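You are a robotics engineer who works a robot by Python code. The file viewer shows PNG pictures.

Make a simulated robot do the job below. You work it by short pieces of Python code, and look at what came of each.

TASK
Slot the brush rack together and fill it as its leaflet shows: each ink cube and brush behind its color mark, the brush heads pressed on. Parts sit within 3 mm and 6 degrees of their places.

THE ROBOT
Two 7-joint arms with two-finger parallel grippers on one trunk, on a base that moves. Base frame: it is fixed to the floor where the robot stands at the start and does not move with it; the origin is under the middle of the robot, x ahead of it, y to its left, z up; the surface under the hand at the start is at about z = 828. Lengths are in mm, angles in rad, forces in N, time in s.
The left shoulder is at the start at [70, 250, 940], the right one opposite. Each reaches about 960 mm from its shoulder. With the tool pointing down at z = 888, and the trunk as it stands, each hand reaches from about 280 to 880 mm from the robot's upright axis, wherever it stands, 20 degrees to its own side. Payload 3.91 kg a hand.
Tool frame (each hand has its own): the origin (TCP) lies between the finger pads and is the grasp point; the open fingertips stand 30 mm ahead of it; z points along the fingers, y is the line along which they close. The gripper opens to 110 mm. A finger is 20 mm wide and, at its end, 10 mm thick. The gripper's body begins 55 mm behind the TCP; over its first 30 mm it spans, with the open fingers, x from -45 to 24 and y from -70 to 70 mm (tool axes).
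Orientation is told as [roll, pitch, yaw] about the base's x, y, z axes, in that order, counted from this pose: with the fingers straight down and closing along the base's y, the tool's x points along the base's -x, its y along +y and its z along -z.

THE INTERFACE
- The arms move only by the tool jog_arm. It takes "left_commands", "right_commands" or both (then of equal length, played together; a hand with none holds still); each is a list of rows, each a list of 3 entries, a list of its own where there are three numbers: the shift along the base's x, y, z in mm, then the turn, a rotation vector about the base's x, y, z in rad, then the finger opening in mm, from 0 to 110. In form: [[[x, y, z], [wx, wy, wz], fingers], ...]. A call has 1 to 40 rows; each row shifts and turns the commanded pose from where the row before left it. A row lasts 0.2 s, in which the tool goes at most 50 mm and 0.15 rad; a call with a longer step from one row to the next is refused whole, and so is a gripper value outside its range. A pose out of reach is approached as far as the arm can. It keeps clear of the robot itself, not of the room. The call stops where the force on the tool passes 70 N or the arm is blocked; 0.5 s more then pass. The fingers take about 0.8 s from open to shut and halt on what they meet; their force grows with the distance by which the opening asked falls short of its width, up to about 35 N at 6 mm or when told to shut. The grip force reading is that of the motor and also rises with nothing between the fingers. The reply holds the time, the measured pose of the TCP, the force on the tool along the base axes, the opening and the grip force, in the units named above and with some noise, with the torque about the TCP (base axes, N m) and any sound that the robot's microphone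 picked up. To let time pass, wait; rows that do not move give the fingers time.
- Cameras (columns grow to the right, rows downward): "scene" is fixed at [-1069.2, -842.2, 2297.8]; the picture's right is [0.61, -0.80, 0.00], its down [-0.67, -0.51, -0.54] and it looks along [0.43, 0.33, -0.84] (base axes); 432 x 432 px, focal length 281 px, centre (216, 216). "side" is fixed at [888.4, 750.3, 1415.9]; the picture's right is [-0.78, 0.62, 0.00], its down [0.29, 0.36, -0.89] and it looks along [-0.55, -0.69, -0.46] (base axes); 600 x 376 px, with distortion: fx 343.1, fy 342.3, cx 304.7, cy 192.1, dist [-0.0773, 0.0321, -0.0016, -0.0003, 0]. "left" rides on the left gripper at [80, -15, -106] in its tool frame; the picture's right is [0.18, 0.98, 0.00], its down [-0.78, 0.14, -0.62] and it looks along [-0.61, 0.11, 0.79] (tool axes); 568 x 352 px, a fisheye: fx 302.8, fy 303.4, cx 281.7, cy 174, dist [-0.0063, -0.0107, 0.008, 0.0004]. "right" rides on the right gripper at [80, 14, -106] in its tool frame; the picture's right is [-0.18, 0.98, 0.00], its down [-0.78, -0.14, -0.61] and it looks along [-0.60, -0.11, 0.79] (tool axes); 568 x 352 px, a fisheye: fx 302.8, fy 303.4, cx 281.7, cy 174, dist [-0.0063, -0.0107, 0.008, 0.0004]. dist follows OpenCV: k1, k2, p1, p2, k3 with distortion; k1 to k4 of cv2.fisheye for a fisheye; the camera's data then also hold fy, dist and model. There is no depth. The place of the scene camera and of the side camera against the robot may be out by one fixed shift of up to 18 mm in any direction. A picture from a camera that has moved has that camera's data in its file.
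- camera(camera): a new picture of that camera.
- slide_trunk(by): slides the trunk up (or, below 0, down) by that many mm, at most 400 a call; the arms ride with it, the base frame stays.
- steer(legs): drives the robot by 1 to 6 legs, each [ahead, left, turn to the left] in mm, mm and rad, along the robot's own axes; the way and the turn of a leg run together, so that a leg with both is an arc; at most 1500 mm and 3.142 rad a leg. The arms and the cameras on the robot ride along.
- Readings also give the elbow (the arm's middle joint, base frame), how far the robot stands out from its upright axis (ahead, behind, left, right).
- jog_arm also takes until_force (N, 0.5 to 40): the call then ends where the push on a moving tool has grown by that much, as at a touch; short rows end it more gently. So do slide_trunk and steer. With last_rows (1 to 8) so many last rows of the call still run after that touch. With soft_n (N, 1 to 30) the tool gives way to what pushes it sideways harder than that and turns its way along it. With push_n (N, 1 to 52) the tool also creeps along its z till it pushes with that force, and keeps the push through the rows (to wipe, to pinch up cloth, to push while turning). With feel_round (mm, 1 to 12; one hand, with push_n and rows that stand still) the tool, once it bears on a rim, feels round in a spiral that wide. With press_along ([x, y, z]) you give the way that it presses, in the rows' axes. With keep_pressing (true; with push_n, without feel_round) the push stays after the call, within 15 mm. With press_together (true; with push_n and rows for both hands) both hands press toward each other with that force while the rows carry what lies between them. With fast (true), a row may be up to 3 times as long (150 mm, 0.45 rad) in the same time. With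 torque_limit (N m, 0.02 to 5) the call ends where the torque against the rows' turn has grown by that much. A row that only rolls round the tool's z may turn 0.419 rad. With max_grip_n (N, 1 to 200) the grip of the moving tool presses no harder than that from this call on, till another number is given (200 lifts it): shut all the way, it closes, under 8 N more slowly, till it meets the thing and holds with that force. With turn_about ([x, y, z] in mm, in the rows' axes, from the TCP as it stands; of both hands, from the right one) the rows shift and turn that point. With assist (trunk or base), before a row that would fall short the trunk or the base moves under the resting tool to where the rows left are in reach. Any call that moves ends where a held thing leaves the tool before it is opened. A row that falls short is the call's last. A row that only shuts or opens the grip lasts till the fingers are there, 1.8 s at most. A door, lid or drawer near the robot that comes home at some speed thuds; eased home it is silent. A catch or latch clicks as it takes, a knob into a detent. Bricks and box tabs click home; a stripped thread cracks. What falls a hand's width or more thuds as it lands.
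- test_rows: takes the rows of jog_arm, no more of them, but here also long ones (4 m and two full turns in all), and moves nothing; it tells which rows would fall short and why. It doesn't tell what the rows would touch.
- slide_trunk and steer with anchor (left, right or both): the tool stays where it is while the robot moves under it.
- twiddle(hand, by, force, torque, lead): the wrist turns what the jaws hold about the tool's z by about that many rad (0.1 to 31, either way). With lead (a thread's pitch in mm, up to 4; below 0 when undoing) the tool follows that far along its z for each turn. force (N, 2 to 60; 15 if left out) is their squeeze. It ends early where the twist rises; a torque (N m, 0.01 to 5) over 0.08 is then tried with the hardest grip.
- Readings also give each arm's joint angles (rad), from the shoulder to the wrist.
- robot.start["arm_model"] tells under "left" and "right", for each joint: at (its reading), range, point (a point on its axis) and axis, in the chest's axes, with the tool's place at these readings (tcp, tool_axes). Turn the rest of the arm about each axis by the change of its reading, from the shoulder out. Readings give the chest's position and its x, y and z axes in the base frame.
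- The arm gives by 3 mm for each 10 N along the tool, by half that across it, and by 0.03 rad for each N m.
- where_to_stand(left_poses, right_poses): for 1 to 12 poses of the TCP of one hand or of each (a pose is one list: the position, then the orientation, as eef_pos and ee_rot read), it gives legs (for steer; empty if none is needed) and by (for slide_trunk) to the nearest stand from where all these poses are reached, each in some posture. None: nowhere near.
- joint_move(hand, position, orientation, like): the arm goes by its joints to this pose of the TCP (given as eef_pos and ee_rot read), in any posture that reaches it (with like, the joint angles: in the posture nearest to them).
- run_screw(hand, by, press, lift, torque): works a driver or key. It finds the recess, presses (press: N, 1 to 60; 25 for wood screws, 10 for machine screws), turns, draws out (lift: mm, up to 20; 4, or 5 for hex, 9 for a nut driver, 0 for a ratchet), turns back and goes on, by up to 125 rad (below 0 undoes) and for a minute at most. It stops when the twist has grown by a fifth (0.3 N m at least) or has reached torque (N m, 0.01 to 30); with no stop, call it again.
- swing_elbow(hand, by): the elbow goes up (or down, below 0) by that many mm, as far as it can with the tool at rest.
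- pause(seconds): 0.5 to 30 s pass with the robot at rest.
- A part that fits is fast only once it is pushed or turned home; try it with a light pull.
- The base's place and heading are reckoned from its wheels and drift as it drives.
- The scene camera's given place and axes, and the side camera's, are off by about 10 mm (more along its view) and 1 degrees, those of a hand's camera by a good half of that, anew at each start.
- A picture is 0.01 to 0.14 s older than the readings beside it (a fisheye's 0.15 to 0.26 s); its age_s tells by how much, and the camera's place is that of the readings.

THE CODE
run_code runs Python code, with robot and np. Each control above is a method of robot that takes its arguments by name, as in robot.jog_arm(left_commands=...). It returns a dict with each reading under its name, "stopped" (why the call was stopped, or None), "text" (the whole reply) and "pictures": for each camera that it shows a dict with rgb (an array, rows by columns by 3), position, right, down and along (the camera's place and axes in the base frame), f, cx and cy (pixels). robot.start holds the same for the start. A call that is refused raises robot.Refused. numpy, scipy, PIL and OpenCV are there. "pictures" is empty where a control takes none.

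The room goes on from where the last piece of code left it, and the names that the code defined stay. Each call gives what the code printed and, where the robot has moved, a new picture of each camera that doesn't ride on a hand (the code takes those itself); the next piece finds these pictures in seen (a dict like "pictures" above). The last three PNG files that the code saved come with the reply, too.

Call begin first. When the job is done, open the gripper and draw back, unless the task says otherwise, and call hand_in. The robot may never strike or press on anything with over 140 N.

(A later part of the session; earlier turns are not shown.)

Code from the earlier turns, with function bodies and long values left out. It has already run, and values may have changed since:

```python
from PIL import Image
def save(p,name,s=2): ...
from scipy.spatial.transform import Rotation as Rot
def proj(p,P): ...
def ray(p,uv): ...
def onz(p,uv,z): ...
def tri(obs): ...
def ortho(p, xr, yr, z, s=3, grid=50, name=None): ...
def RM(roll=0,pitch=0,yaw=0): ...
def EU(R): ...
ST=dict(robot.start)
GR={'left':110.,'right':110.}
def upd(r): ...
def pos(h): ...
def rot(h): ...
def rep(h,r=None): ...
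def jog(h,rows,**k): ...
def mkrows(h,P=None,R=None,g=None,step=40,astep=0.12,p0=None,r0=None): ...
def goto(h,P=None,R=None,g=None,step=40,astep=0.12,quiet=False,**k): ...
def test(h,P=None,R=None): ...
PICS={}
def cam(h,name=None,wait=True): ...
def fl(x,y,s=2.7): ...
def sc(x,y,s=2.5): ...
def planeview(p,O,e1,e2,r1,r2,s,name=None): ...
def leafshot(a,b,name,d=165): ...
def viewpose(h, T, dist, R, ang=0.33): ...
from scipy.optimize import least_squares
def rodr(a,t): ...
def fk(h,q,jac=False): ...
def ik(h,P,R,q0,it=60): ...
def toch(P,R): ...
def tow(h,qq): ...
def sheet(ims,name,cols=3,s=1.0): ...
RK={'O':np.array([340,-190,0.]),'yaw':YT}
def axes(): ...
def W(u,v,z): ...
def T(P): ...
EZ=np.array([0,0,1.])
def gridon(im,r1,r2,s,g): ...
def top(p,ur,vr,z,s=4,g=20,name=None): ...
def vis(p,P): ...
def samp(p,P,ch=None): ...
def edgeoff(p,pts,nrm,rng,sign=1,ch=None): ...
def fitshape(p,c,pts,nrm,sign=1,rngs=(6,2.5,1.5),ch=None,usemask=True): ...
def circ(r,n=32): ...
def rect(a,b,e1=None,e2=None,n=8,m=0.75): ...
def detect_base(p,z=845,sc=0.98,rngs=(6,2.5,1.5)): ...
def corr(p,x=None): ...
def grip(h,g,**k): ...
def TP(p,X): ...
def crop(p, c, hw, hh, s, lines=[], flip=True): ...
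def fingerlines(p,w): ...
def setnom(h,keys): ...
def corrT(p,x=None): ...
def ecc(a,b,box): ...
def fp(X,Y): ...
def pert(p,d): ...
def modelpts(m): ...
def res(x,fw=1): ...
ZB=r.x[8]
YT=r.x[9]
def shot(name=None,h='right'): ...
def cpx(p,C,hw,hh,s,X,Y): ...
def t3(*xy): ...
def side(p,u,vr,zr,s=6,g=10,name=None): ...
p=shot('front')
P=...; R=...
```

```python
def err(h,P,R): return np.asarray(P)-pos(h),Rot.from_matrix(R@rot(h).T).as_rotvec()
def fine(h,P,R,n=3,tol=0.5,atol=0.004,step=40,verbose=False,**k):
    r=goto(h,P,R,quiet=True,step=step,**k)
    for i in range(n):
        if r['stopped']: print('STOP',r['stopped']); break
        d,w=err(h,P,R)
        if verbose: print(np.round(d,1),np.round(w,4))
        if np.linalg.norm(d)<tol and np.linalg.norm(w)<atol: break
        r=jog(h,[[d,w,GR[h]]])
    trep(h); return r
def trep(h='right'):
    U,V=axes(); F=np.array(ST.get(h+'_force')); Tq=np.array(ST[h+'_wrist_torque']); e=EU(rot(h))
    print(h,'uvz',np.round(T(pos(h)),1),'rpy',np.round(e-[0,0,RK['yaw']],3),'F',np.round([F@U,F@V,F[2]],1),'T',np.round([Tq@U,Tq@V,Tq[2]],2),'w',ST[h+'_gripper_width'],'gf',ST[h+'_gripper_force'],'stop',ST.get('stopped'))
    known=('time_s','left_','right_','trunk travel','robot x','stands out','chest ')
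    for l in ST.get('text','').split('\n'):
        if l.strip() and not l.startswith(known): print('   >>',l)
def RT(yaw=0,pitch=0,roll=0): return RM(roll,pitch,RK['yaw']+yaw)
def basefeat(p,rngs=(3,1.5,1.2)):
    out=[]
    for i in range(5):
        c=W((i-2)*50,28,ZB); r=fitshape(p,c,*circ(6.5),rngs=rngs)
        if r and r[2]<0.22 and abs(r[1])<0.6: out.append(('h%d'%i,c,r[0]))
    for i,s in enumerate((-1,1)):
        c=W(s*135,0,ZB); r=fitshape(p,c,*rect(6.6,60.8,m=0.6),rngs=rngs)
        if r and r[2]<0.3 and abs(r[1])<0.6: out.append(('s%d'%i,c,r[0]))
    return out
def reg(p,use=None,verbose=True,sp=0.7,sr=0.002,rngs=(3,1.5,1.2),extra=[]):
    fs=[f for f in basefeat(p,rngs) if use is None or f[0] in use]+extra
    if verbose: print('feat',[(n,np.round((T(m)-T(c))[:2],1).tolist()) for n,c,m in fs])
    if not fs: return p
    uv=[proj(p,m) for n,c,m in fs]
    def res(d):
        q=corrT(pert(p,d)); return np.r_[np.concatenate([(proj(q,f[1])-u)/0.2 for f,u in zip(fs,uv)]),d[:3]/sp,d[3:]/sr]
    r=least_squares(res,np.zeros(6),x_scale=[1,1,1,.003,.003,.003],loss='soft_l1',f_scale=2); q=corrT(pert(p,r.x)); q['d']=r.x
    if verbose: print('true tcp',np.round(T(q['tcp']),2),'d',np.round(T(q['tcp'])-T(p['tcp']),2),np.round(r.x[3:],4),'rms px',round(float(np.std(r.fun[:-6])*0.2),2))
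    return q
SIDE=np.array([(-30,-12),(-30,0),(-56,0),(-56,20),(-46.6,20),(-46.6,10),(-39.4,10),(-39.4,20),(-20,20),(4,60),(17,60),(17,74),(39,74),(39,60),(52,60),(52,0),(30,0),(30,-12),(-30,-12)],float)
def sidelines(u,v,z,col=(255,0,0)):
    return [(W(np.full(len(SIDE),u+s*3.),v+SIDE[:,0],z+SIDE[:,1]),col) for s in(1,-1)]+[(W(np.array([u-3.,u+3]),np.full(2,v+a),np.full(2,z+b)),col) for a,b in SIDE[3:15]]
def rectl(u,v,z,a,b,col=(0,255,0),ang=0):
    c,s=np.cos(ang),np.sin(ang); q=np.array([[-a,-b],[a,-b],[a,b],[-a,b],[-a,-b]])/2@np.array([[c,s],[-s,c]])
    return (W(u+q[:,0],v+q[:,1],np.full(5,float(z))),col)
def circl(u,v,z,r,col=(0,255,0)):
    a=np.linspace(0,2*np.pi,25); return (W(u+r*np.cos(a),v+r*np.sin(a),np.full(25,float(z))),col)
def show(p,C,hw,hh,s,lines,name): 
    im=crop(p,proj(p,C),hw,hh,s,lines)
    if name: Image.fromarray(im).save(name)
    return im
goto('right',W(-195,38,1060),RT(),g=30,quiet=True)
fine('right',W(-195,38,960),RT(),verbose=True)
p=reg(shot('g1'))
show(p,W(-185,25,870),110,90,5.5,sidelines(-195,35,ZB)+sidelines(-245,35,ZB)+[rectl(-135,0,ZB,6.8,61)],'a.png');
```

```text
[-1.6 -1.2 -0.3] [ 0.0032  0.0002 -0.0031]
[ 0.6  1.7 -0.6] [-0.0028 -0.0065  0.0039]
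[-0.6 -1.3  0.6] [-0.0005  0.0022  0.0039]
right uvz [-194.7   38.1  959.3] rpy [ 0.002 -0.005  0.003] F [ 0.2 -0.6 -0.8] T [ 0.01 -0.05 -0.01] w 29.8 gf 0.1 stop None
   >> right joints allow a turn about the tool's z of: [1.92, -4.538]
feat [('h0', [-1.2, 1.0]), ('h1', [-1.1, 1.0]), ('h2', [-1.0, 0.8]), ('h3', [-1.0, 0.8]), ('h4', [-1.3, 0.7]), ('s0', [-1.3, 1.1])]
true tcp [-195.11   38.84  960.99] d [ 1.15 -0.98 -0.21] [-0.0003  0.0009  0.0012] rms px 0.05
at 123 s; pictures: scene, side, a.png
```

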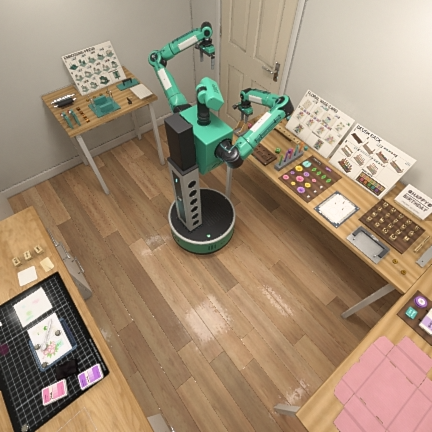

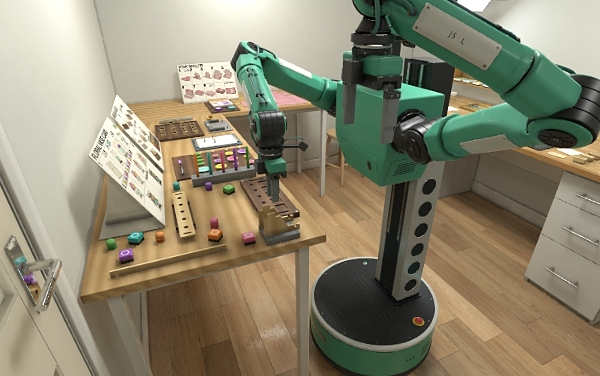

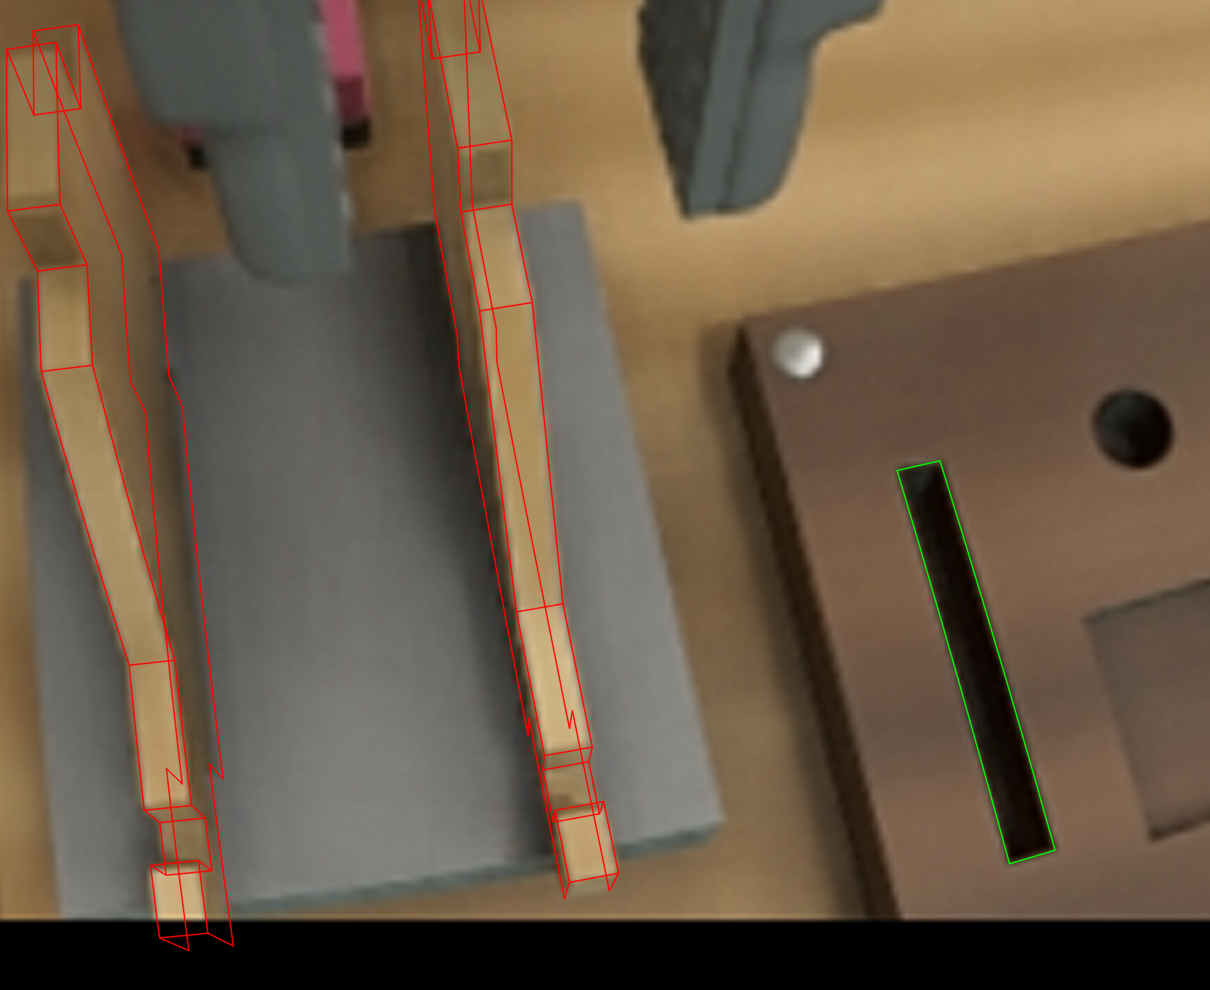

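```python
U,V=axes()
cum=np.zeros(3)
for d in [(0,0,0),(0,0,0),(1,0,0),(0,1,0),(-1,0,0),(0,-1,0),(10,0,0),(-10,0,0),(0,0,-20),(0,0,20)]:
    jog('right',[[d[0]*U+d[1]*V+d[2]*EZ,[0,0,0],30]]); cum+=d; a=T(pos('right'))-cum
    p=shot(); q=reg(p,verbose=False)
    tip=T(onz(q,(281,120),ZB))
    print(d,'jog',np.round(a,1),'pause',np.round(T(p['tcp'])-cum,1),np.round(EU(p['R'])-[0,0,YT],3),'reg',np.round(T(q['tcp'])-cum,2),np.round(EU(q['R'])-[0,0,YT],4),'aim',np.round(tip[:2]-cum[:2],2))
```

```text
(0, 0, 0) jog [-196.3   39.8  961.1] pause [-196.3   39.8  961.2] [ 0.002 -0.005  0.003] reg [-195.1    38.84  960.98] [ 0.0016 -0.0043  0.0044] aim [-188.72   76.84]
(0, 0, 0) jog [-196.3   39.8  961.2] pause [-196.3   39.8  961.2] [ 0.002 -0.005  0.003] reg [-195.11   38.83  961.  ] [ 0.0015 -0.0043  0.0044] aim [-188.72   76.85]
(1, 0, 0) jog [-195.1   38.5  959.7] pause [-195.2   38.9  959.9] [ 0.002 -0.005  0.003] reg [-194.86   38.93  960.61] [-0.0002 -0.0051  0.0039] aim [-188.28   76.86]
(0, 1, 0) jog [-195.2   38.4  960.7] pause [-195.3   38.3  960.7] [ 0.002 -0.005  0.003] reg [-195.41   38.56  961.15] [ 0.0006 -0.0053  0.0044] aim [-188.89   76.8 ]
(-1, 0, 0) jog [-194.7   38.4  962.2] pause [-194.7   38.4  962.2] [ 0.002 -0.005  0.003] reg [-195.14   38.16  961.73] [ 0.0023 -0.0048  0.0043] aim [-188.78   76.63]
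(0, -1, 0) jog [-194.7   39.4  962.2] pause [-194.6   39.5  962.3] [ 0.002 -0.005  0.003] reg [-195.09   39.25  961.75] [ 0.0024 -0.0047  0.0041] aim [-188.73   77.72]
(10, 0, 0) jog [-194.8   39.1  961.5] pause [-196.    38.5  961.3] [ 0.002 -0.005  0.003] reg [-195.7    38.2   961.47] [ 0.001  -0.0047  0.0043] aim [-189.21   76.53]
(-10, 0, 0) jog [-194.7   38.4  960.9] pause [-195.3   38.7  960.9] [ 0.002 -0.005  0.003] reg [-194.99   39.25  961.51] [ 0.0002 -0.0055  0.0038] aim [-188.36   77.71]
(0, 0, -20) jog [-196.3   38.7  961.5] pause [-196.    38.7  961.9] [ 0.002 -0.005  0.003] reg [-195.79   38.93  961.95] [ 0.0015 -0.0051  0.0044] aim [-191.12   67.  ]
(0, 0, 20) jog [-195.8   39.2  961.1] pause [-195.4   39.2  960.7] [ 0.002 -0.005  0.003] reg [-195.5    39.32  961.12] [ 0.0005 -0.0051  0.0039] aim [-188.95   77.52]
at 133 s; pictures: scene, side
```

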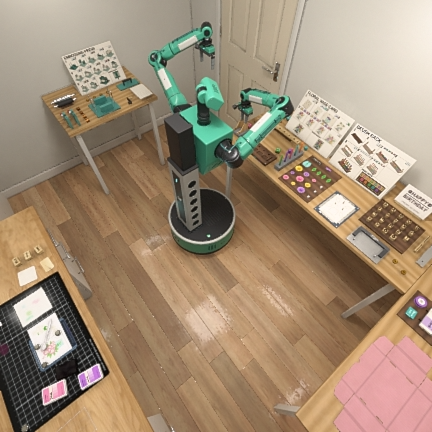

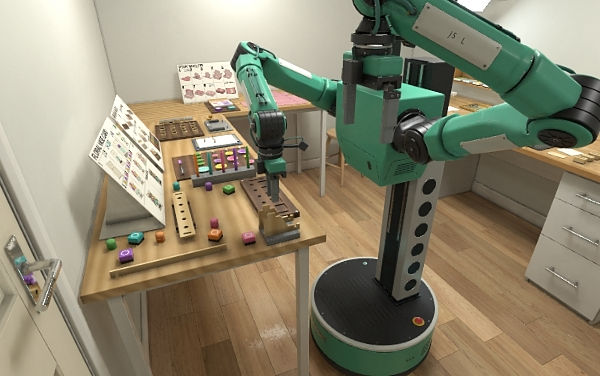

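```python
def rel(du=0,dv=0,dz=0,w=(0,0,0),g=None,h='right',step=40,quiet=False,**k):
    U,V=axes(); d=du*U+dv*V+dz*EZ; w=np.asarray(w,float)
    n=int(max(1,np.ceil(np.linalg.norm(d)/step),np.ceil(np.linalg.norm(w)/0.12)))
    r=jog(h,[[d/n,w/n,GR[h] if g is None else g]]*n,**k)
    if not quiet: trep(h)
    return r
def vcorr(q,P,R,**k):
    # move by the difference between the wanted pose and the camera-registered pose q
    d=T(P)-T(q['tcp']); w=Rot.from_matrix(R@q['R'].T).as_rotvec()
    if np.linalg.norm(w)<0.003: w=np.zeros(3)
    return rel(*d,w=w,**k)
vcorr(q,W(-195,38,ZB+45),RT(),step=20)
p=reg(shot('g2'))
show(p,W(-185,25,870),130,90,5,sidelines(-195,35,ZB)+[rectl(-135,0,ZB,6.8,61)],'a.png');
```

```text
right uvz [-196.3   38.3  884. ] rpy [0.003 0.007 0.004] F [ 0.6 -0.6 -0.8] T [0. 0. 0.] w 29.8 gf 0.1 stop None
   >> right joints allow a turn about the tool's z of: [1.92, -4.538]
feat [('h0', [-0.4, -0.1]), ('h1', [-0.3, -0.1]), ('h2', [-0.3, -0.1]), ('h3', [-0.3, -0.1]), ('s0', [-0.5, -0.2])]
true tcp [-195.71   38.59  884.23] d [ 0.49  0.2  -0.07] [ 0.0003  0.     -0.0002] rms px 0.03
at 135 s; pictures: scene, side, a.png
```

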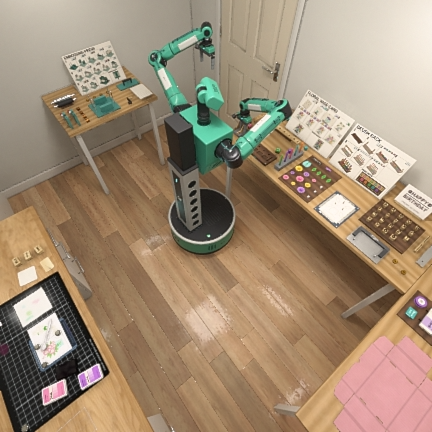

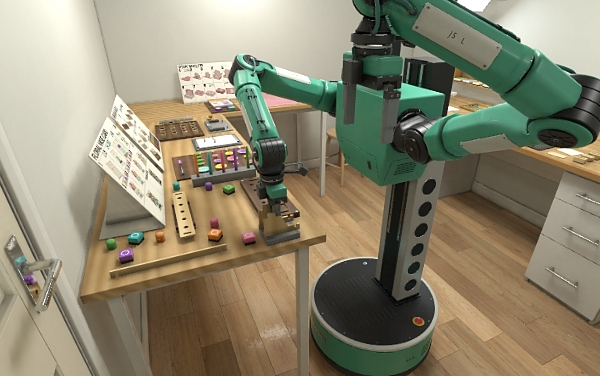

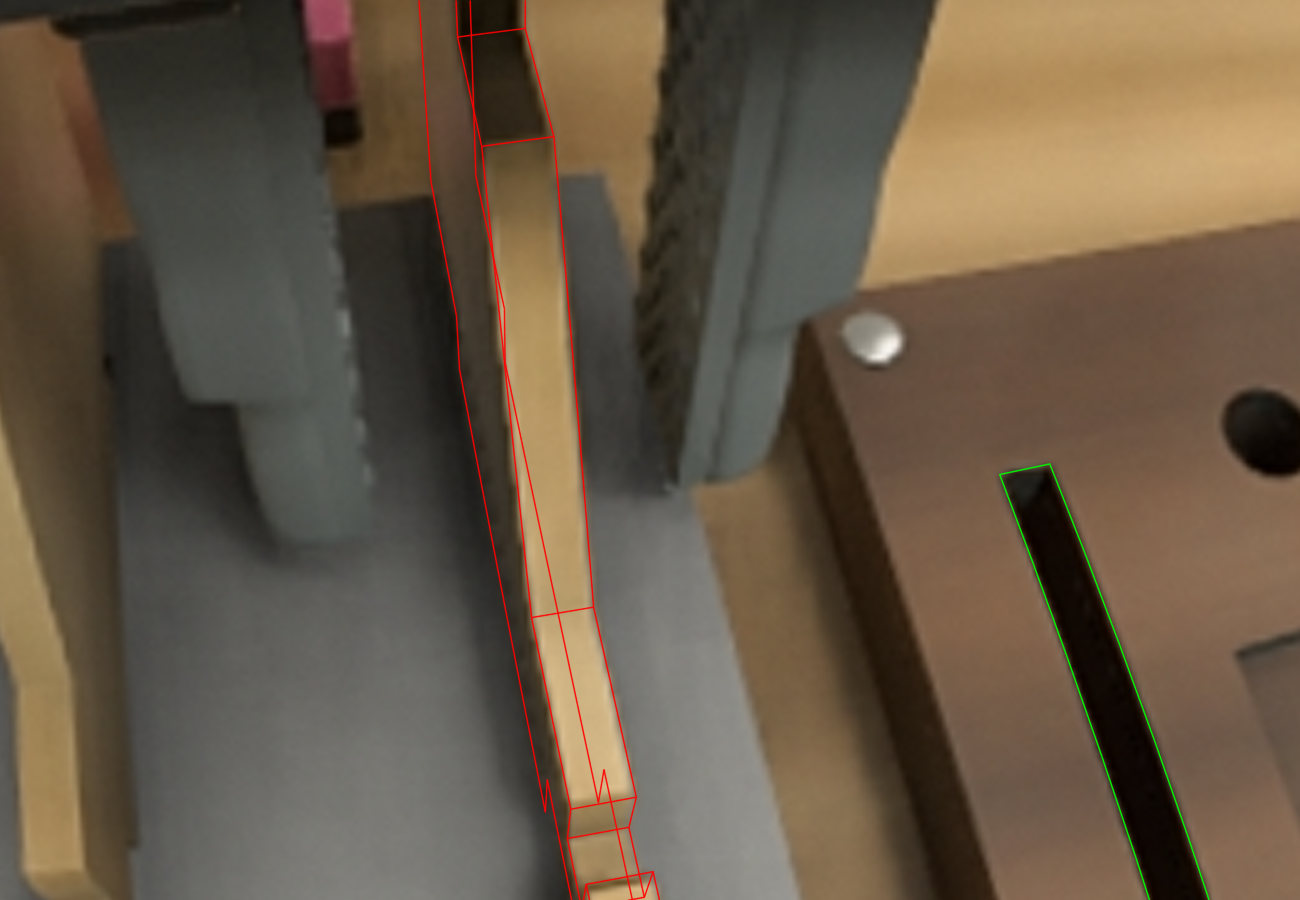

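```python
rel(0.7,0,0,g=12)
rel(g=0)
p=reg(shot('g3')); trep()
# pose of the part in the tool frame
def hold(q,O,R=None):
    U,V=axes(); Rw=np.c_[U,V,EZ] if R is None else R
    return (q['R'].T@(O-q['tcp']),q['R'].T@Rw)
HOLD=hold(p,W(-195,35,ZB)); print(HOLD[0])
im1=show(p,W(-185,25,870),70,90,5,sidelines(-195,35,ZB),None)
rel(dz=20,step=4,until_force=15)
if not ST['stopped']: rel(dz=20,step=10)
def heldlines(q,lines_local,H=None):
    H=HOLD if H is None else H
    return [(q['tcp']+(H[0]+np.asarray(L,float)@H[1].T)@q['R'].T,c) for L,c in lines_local]
SL=[(np.c_[np.full(len(SIDE),s*3.),SIDE],(255,0,0)) for s in(1,-1)]+[([[-3,a,b],[3,a,b]],(255,0,0)) for a,b in SIDE[3:15]]
q=shot('g4'); im2=crop(q,proj(p,W(-185,25,870)),70,90,5,heldlines(q,SL)); sheet([im1,im2],'a.png',2)
s_=robot.camera(camera='side')['pictures']['side']; Image.fromarray(crop(s_,proj(s_,W(-195,35,880)),60,50,8,flip=False)).save('b.png')
```

```text
right uvz [-194.5   38.8  884.5] rpy [0.003 0.008 0.004] F [ 0.1 -0.7 -1. ] T [-0.02 -0.01 -0.02] w 11.8 gf 0.1 stop None
   >> right joints allow a turn about the tool's z of: [1.92, -4.538]
right uvz [-194.6   39.2  884.6] rpy [ 0.001  0.011 -0.005] F [-0.4  0.1 -0.3] T [-0.    0.04 -0.02] w 5.0 gf 35.7 stop None
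   >> right joints allow a turn about the tool's z of: [1.92, -4.538]
feat [('h0', [-0.1, 0.8]), ('h1', [-0.1, 0.7]), ('h2', [0.0, 0.7]), ('h3', [0.1, 0.7]), ('s0', [-0.1, 0.7])]
true tcp [-194.41   38.45  884.45] d [ 0.21 -0.65 -0.15] [0.0001 0.0002 0.    ] rms px 0.03
right uvz [-194.6   39.1  884.6] rpy [ 0.001  0.009 -0.005] F [-1.2  0.8  0.6] T [-0.01  0.04 -0.01] w 5.0 gf 35.0 stop None
[ 3.04049876  0.52397789 45.15476912]
right uvz [-193.7   37.5  903.8] rpy [ 0.001  0.011 -0.005] F [ 0.2 -0.6 -0.5] T [-0.01 -0.01 -0.02] w 5.0 gf 35.3 stop None
   >> right joints allow a turn about the tool's z of: [1.92, -4.538]
right uvz [-194.2   39.1  923. ] rpy [ 0.001  0.011 -0.005] F [-0.   0.1  0.8] T [-0.    0.01 -0.02] w 5.0 gf 34.9 stop None
   >> right joints allow a turn about the tool's z of: [1.92, -4.538]
at 139 s; pictures: scene, side, a.png, b.png
```

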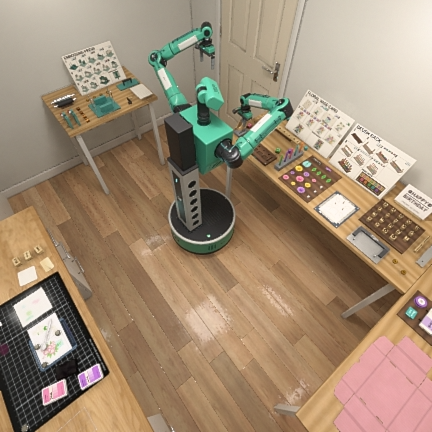

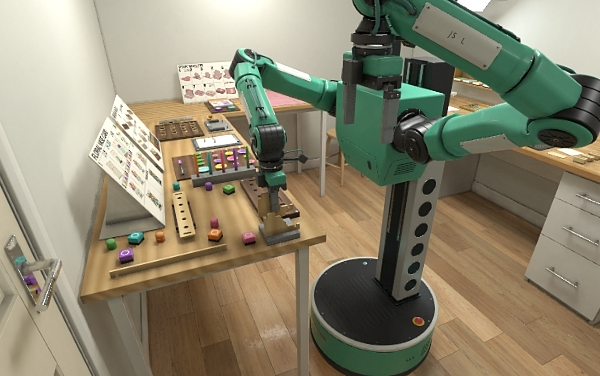

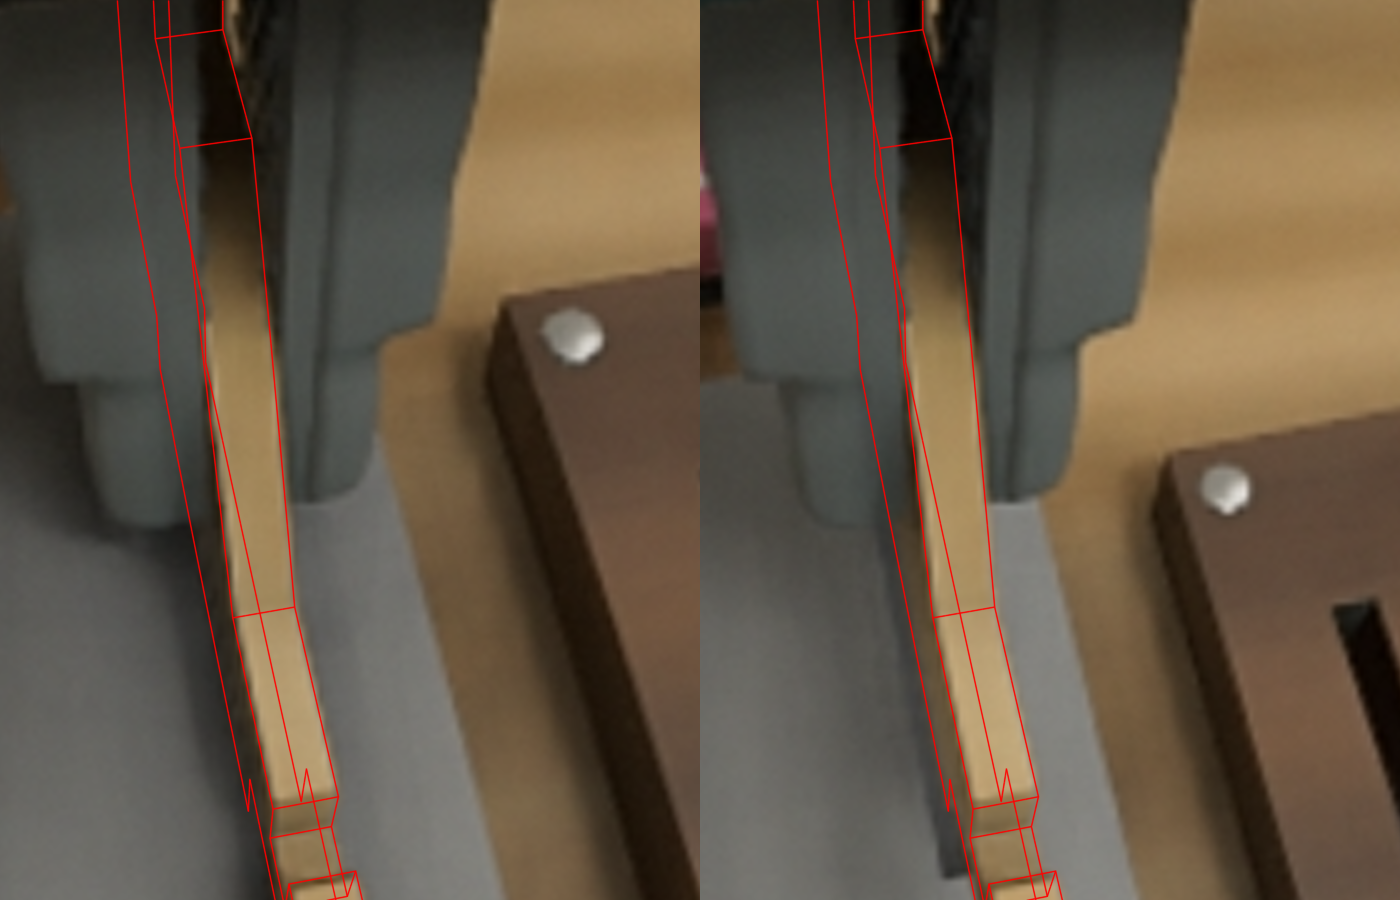

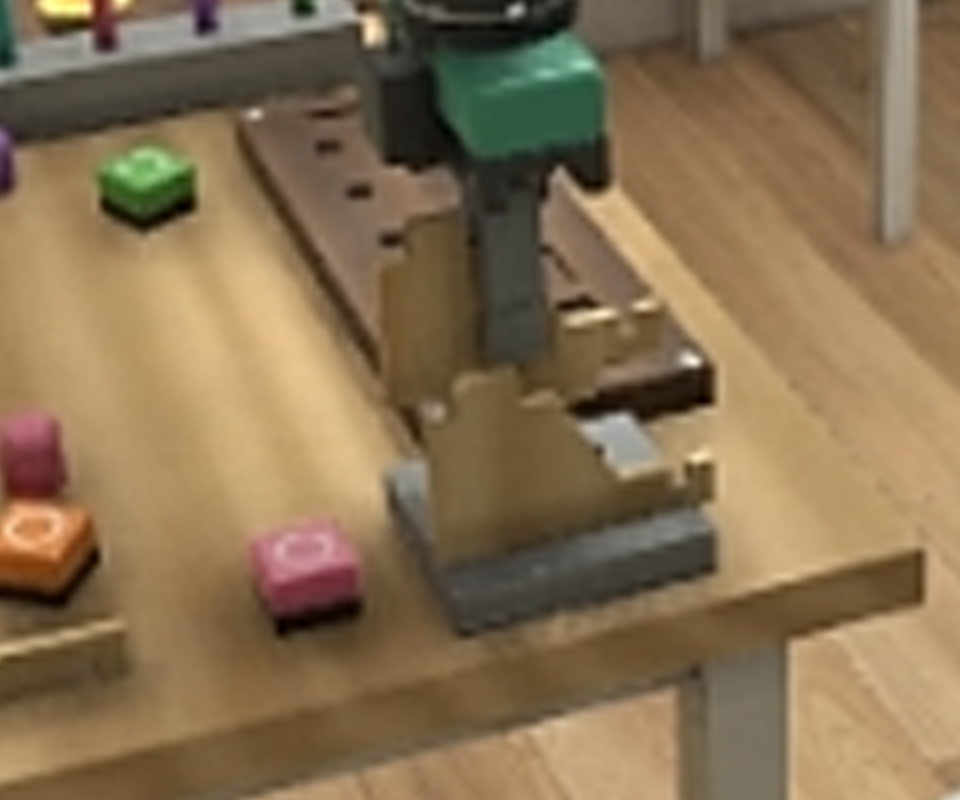

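```python
def toolfor(O,Rw=None,H=None):
    H=HOLD if H is None else H; U,V=axes(); Rw=np.c_[U,V,EZ] if Rw is None else Rw
    R=Rw@H[1].T; return O-R@H[0],R
def partpose(q,H=None):
    H=HOLD if H is None else H; U,V=axes()
    O=q['tcp']+q['R']@H[0]; Rw=np.c_[U,V,EZ].T@q['R']@H[1]
    return np.round(T(O)-[0,0,ZB],2),np.round(Rot.from_matrix(Rw).as_rotvec(),4)
P,R=toolfor(W(135,0,ZB+40)); print(test('right',P,R))
goto('right',P,R,quiet=True); trep()
P,R=toolfor(W(135,0,ZB+22)); goto('right',P,R,quiet=True); trep()
q=reg(shot('g5'),use=['h1','h2','h3','h4']); print(partpose(q))
show(q,W(125,0,870),130,90,5,heldlines(q,SL)+[rectl(135,0,ZB,6.8,61)],'a.png');
```

```text
every row is in reach
right uvz [136.7   2.1 926.2] rpy [ 0.002  0.001 -0.006] F [-0.1  0.1 -0.4] T [0.01 0.   0.03] w 5.0 gf 35.2 stop None
   >> right joints allow a turn about the tool's z of: [1.92, -4.189]
right uvz [135.1   4.1 906.1] rpy [0.    0.008 0.002] F [-0.2  0.1 -0.4] T [-0.02  0.    0.03] w 5.0 gf 35.0 stop None
   >> right joints allow a turn about the tool's z of: [1.745, -4.189]
feat [('h1', [0.1, 1.4]), ('h2', [0.1, 1.4]), ('h4', [-0.1, 1.2])]
true tcp [135.39   3.11 906.22] d [ 0.13 -1.24  0.12] [0.0004 0.0004 0.0013] rms px 0.04
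(array([134.86,  -0.36,  21.77]), array([-0.0003, -0.0007,  0.0063]))
at 143 s; pictures: scene, side, a.png
```

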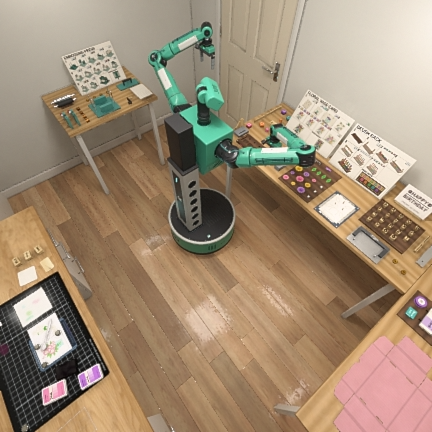

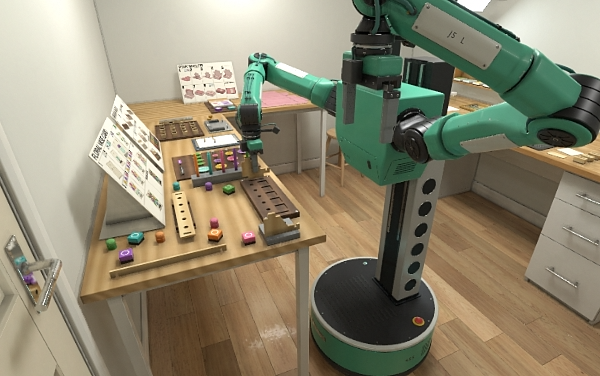

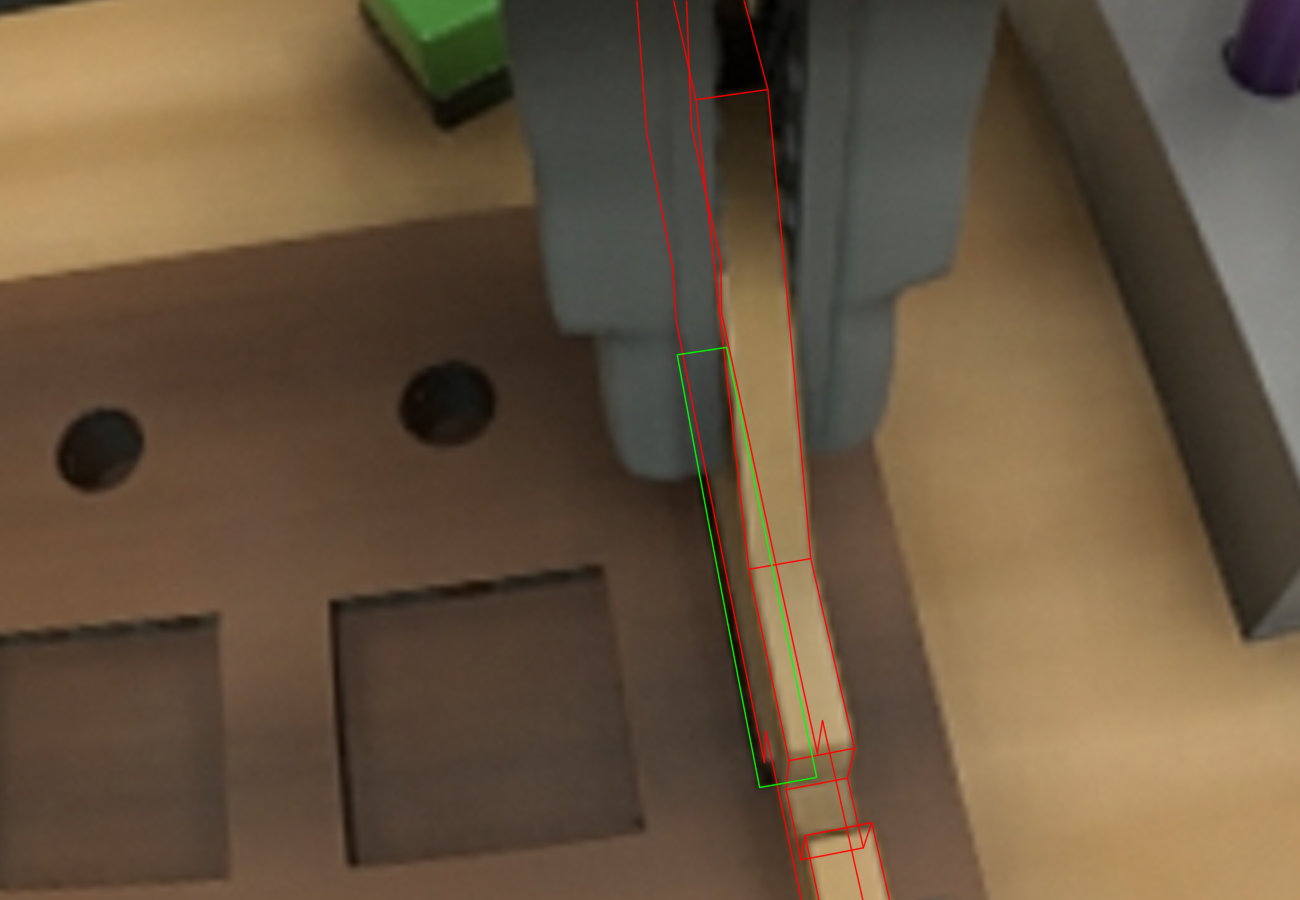

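```python
rel(0.1,0.4,-4,w=(0,0,-0.004))
r=rel(dz=-20,step=1.5,until_force=6)
q=reg(shot('g6'),use=['h1','h2','h3','h4']); print(partpose(q)); trep()
```

```text
right uvz [135.4   3.9 904. ] rpy [0.    0.009 0.   ] F [ 0.2  0.7 -0.3] T [0.01 0.04 0.02] w 5.0 gf 35.3 stop None
   >> right joints allow a turn about the tool's z of: [1.745, -4.189]
right uvz [134.9   3.2 884.7] rpy [0.    0.009 0.002] F [-0.6  0.5  2.4] T [0.04 0.01 0.04] w 5.0 gf 34.9 stop None
   >> right joints allow a turn about the tool's z of: [1.745, -4.189]
feat [('h1', [-0.4, 0.6]), ('h2', [-0.2, 0.5]), ('h4', [0.0, 0.5])]
true tcp [134.97   2.99 884.4 ] d [-0.06 -0.27 -0.3 ] [-0.0004  0.0003  0.0002] rms px 0.02
(array([134.38,  -0.42,  -0.06]), array([0.001 , 0.0005, 0.0072]))
right uvz [135.    3.3 884.7] rpy [0.002 0.008 0.002] F [-0.1 -0.8  2. ] T [0.04 0.07 0.03] w 5.0 gf 34.7 stop None
at 147 s; pictures: scene, side
```

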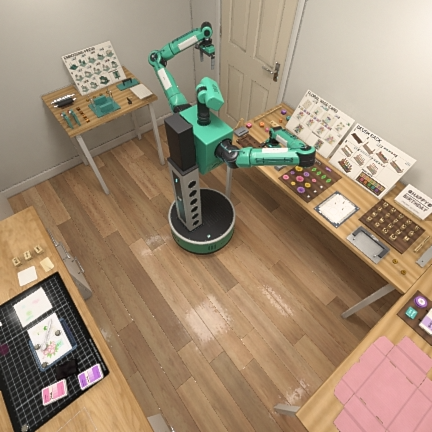

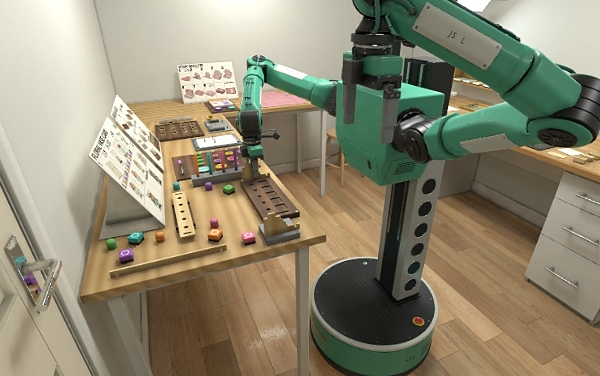

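```python
rel(dz=-7,step=1,until_force=16)
upd(robot.pause(seconds=0.6)); trep()
q=reg(shot('g7'),use=['h1','h2','h3','h4']); print(partpose(q))
def fz(h='right'):
    upd(robot.pause(seconds=0.5)); U,V=axes(); F=np.array(ST[h+'_mean force']); return np.round([F@U,F@V,F[2]],1)
f=fz(); rel(dz=f[2]*0.3,quiet=True); print(fz(),T(pos('right')))
rel(dz=1.0,quiet=True); print(fz(),T(pos('right')))
q=reg(shot('g8'),use=['h1','h2','h3','h4']); print(partpose(q))
show(q,W(125,0,870),130,90,5,heldlines(q,SL)+[rectl(135,0,ZB,6.8,61)],'a.png');
```

```text
right uvz [135.2   4.4 884.5] rpy [0.    0.008 0.   ] F [0.7 0.4 1.5] T [-0.01 -0.01  0.01] w 5.0 gf 34.8 stop stopped in row 7 (right hand): the force on the tool changed by as much as was asked; the commanded pose now lies on the row's line, as far along as the tool got
   >> right joints allow a turn about the tool's z of: [1.745, -4.189]
   >> stopped in row 7 (right hand): the force on the tool changed by as much as was asked; the commanded pose now lies on the row's line, as far along as the tool got
right uvz [135.    4.1 884.5] rpy [0.    0.008 0.   ] F [0.1 1.1 2.2] T [ 0.01 -0.04  0.01] w 5.0 gf 34.9 stop None
feat [('h1', [-0.1, 1.3]), ('h2', [0.1, 1.1]), ('h4', [0.1, 1.0])]
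true tcp [134.95   3.21 884.45] d [-0.07 -0.87 -0.05] [-0.0002  0.0004  0.0014] rms px 0.04
(array([134.44,  -0.2 ,  -0.01]), array([ 0.0009, -0.0014,  0.0064]))
[0.3 0.3 1.7] [135.04163788   3.98440367 884.5       ]
[ 0.6  2.1 -1.1] [134.70564695   3.68925947 885.        ]
feat [('h1', [-0.5, 1.0]), ('h2', [-0.4, 0.9]), ('h4', [-0.3, 0.9])]
true tcp [134.98   3.   884.82] d [ 0.27 -0.69 -0.18] [-0.0001  0.0003  0.0007] rms px 0.02
(array([134.4 ,  -0.54,   0.38]), array([-0.0021, -0.0002, -0.0003]))
at 153 s; pictures: scene, side, a.png
```

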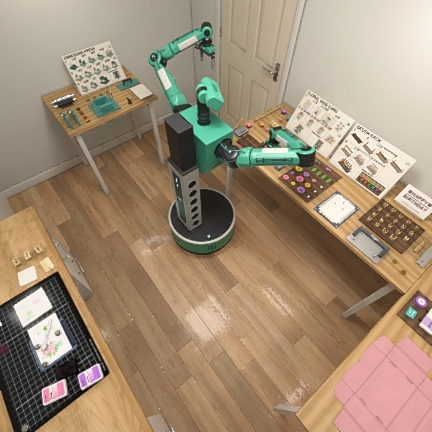

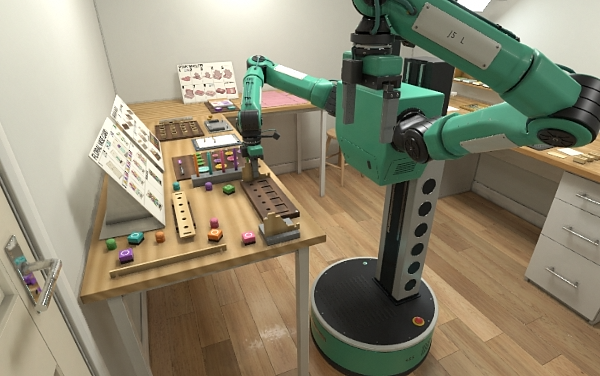

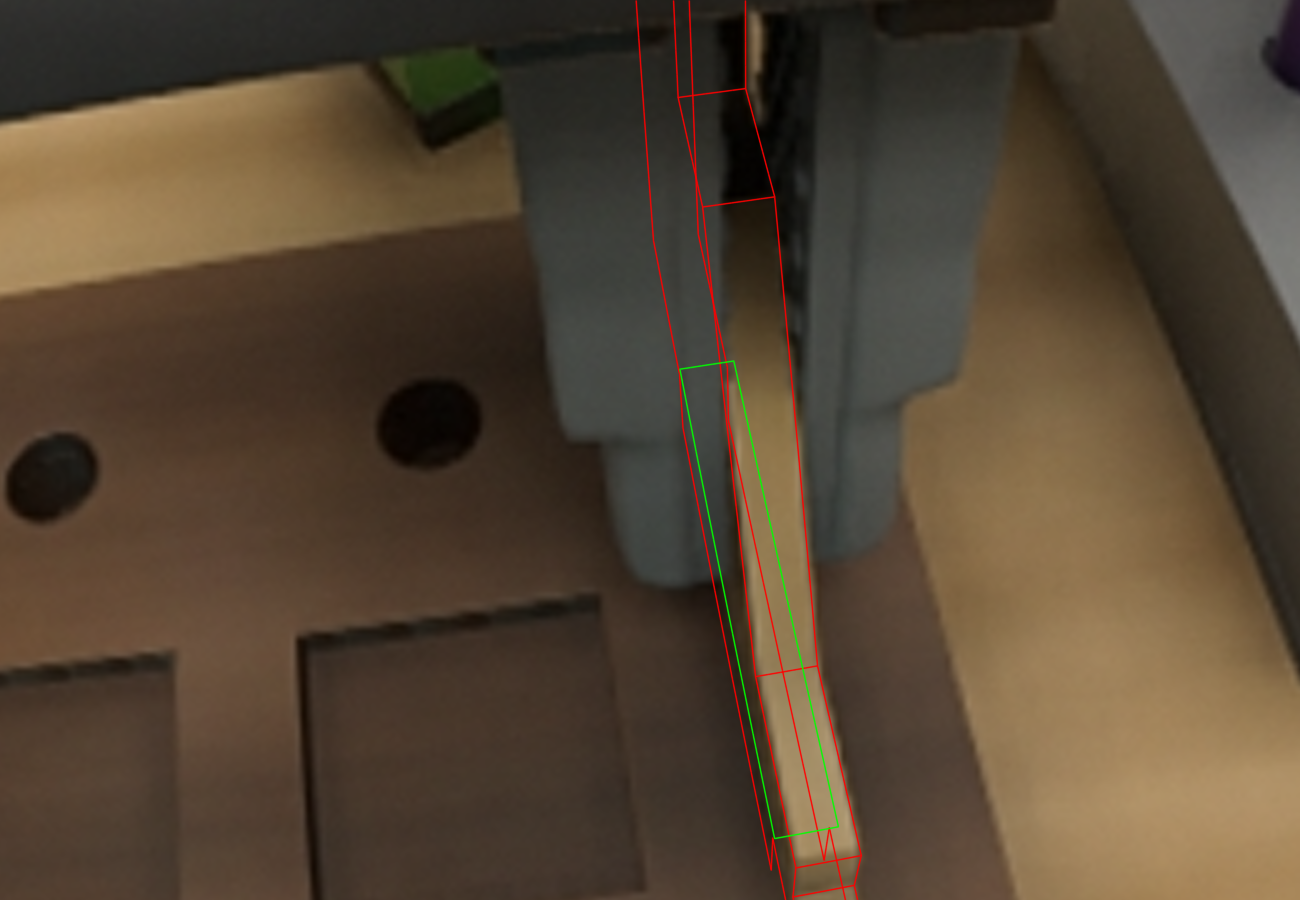

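```python
rel(dz=1.0,quiet=True); print(fz(),T(pos('right')))
rel(dz=-5,step=1,quiet=True); print(fz(),T(pos('right'))); trep()
rel(dz=2.5,quiet=True); print(fz(),T(pos('right')))
rel(g=30,quiet=True); rel(dz=75,step=25)
q=reg(shot('g9'),use=['h0','h1','h2','h3','h4'])
show(q,W(125,0,870),110,90,5,sidelines(135,0,ZB),'a.png');
```

```text
[ 0.4  1.7 -0.9] [135.69820275   3.84684433 886.5       ]
[2.8 0.7 9.9] [133.70268054   2.39154672 883.7       ]
right uvz [133.7   2.4 883.7] rpy [-0.002  0.012 -0.003] F [3.3 0.7 8.1] T [ 0.08 -0.15  0.04] w 5.0 gf 34.8 stop None
[1.4 1.4 1.9] [133.8248229    2.32026386 883.7       ]
right uvz [134.8   1.3 959.3] rpy [-0.001  0.012 -0.003] F [ 0.   0.  -0.3] T [ 0.01 -0.01 -0.02] w 30.1 gf 0.1 stop None
   >> right joints allow a turn about the tool's z of: [1.92, -4.189]
feat [('h0', [-0.8, 0.2]), ('h1', [-0.6, 0.3]), ('h2', [-0.4, 0.3]), ('h4', [-0.1, 0.4])]
true tcp [134.77   1.1  958.54] d [ 0.03 -0.12 -0.56] [-0.0004  0.0003 -0.0008] rms px 0.03
at 159 s; pictures: scene, side, a.png
```

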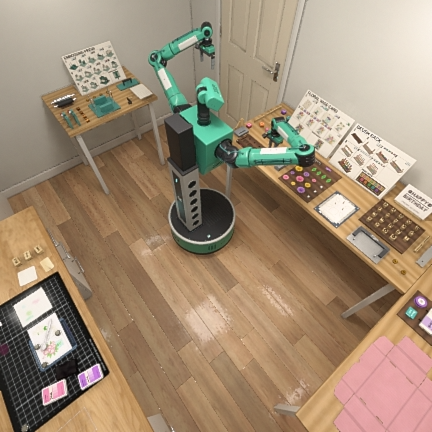

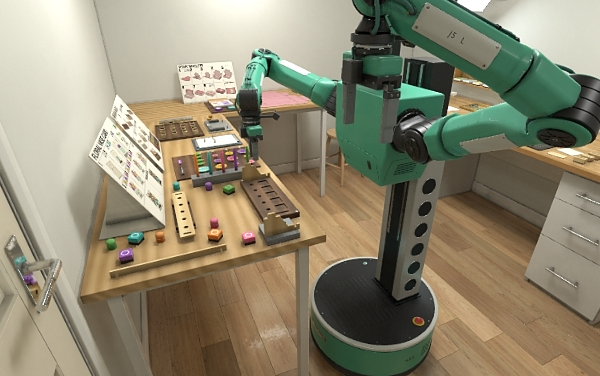

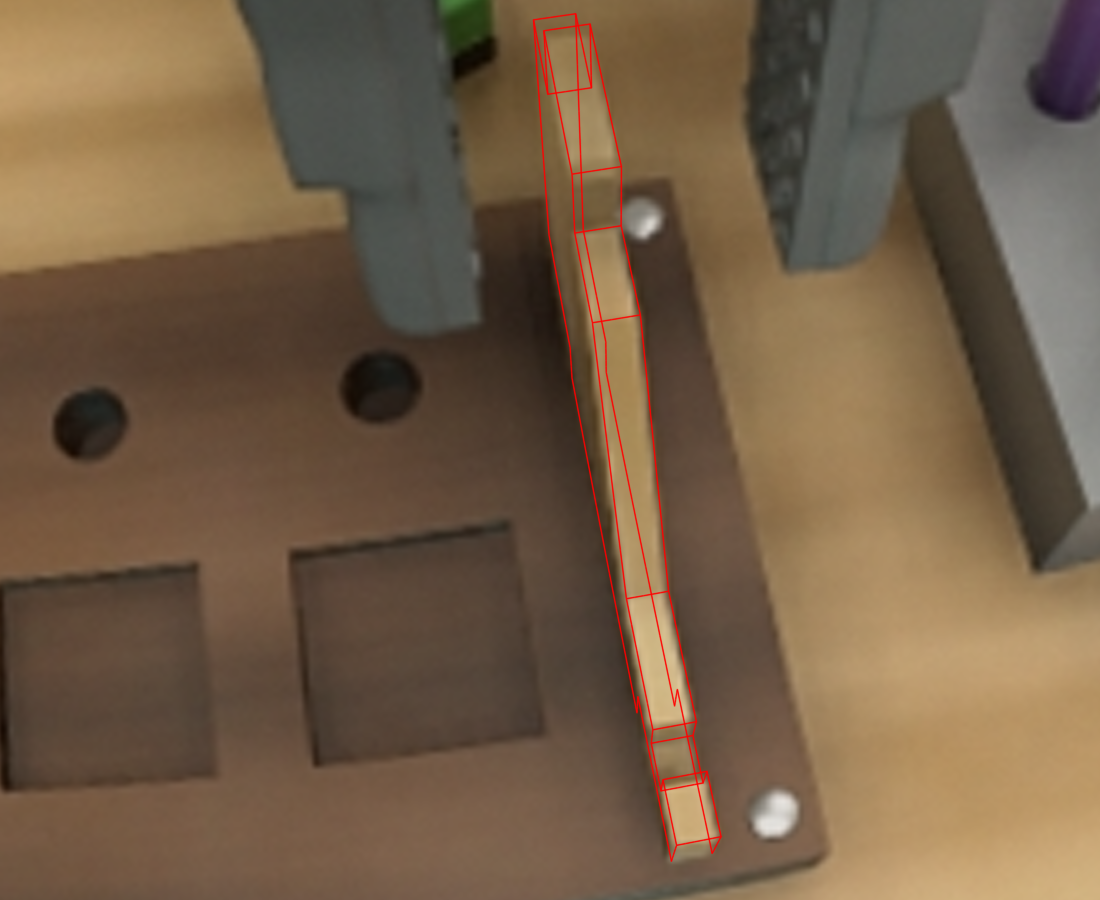

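```python
rel(dz=20,quiet=True)
goto('right',W(-245,38,975),RT(),quiet=True); trep()
q=reg(shot('g1'))
vcorr(q,W(-245,38,ZB+45),RT(),step=20)
p=reg(shot('g2'))
show(p,W(-235,25,870),130,90,5,sidelines(-245,35,ZB)+[rectl(-195,35,ZB,6.8,61)],'a.png');
```

```text
right uvz [-246.4   37.4  976.1] rpy [ 0.     0.008 -0.004] F [ 0.5 -0.1  0. ] T [0.01 0.01 0.01] w 30.1 gf 0.0 stop None
   >> right joints allow a turn about the tool's z of: [1.745, -4.538]
feat [('h0', [0.4, -0.9]), ('h1', [0.4, -0.9]), ('h2', [0.1, -1.0]), ('h3', [-0.3, -1.0]), ('h4', [-0.5, -1.0]), ('s0', [0.6, -0.8])]
true tcp [-246.68   38.59  975.67] d [-0.87  0.64  0.27] [-0.0013 -0.0004  0.0003] rms px 0.05
right uvz [-243.9   36.8  883.5] rpy [ 0.008 -0.007  0.002] F [0.5 0.6 0. ] T [ 0.01 -0.01 -0.03] w 30.1 gf 0.0 stop None
   >> right joints allow a turn about the tool's z of: [1.745, -4.538]
feat [('h0', [-0.0, -1.5]), ('h1', [-0.3, -1.5]), ('h2', [-0.7, -1.7]), ('s0', [0.1, -1.3])]
true tcp [-244.36   37.96  884.1 ] d [-0.48  1.05  0.3 ] [-0.0011 -0.0001  0.0013] rms px 0.03
at 165 s; pictures: scene, side, a.png
```

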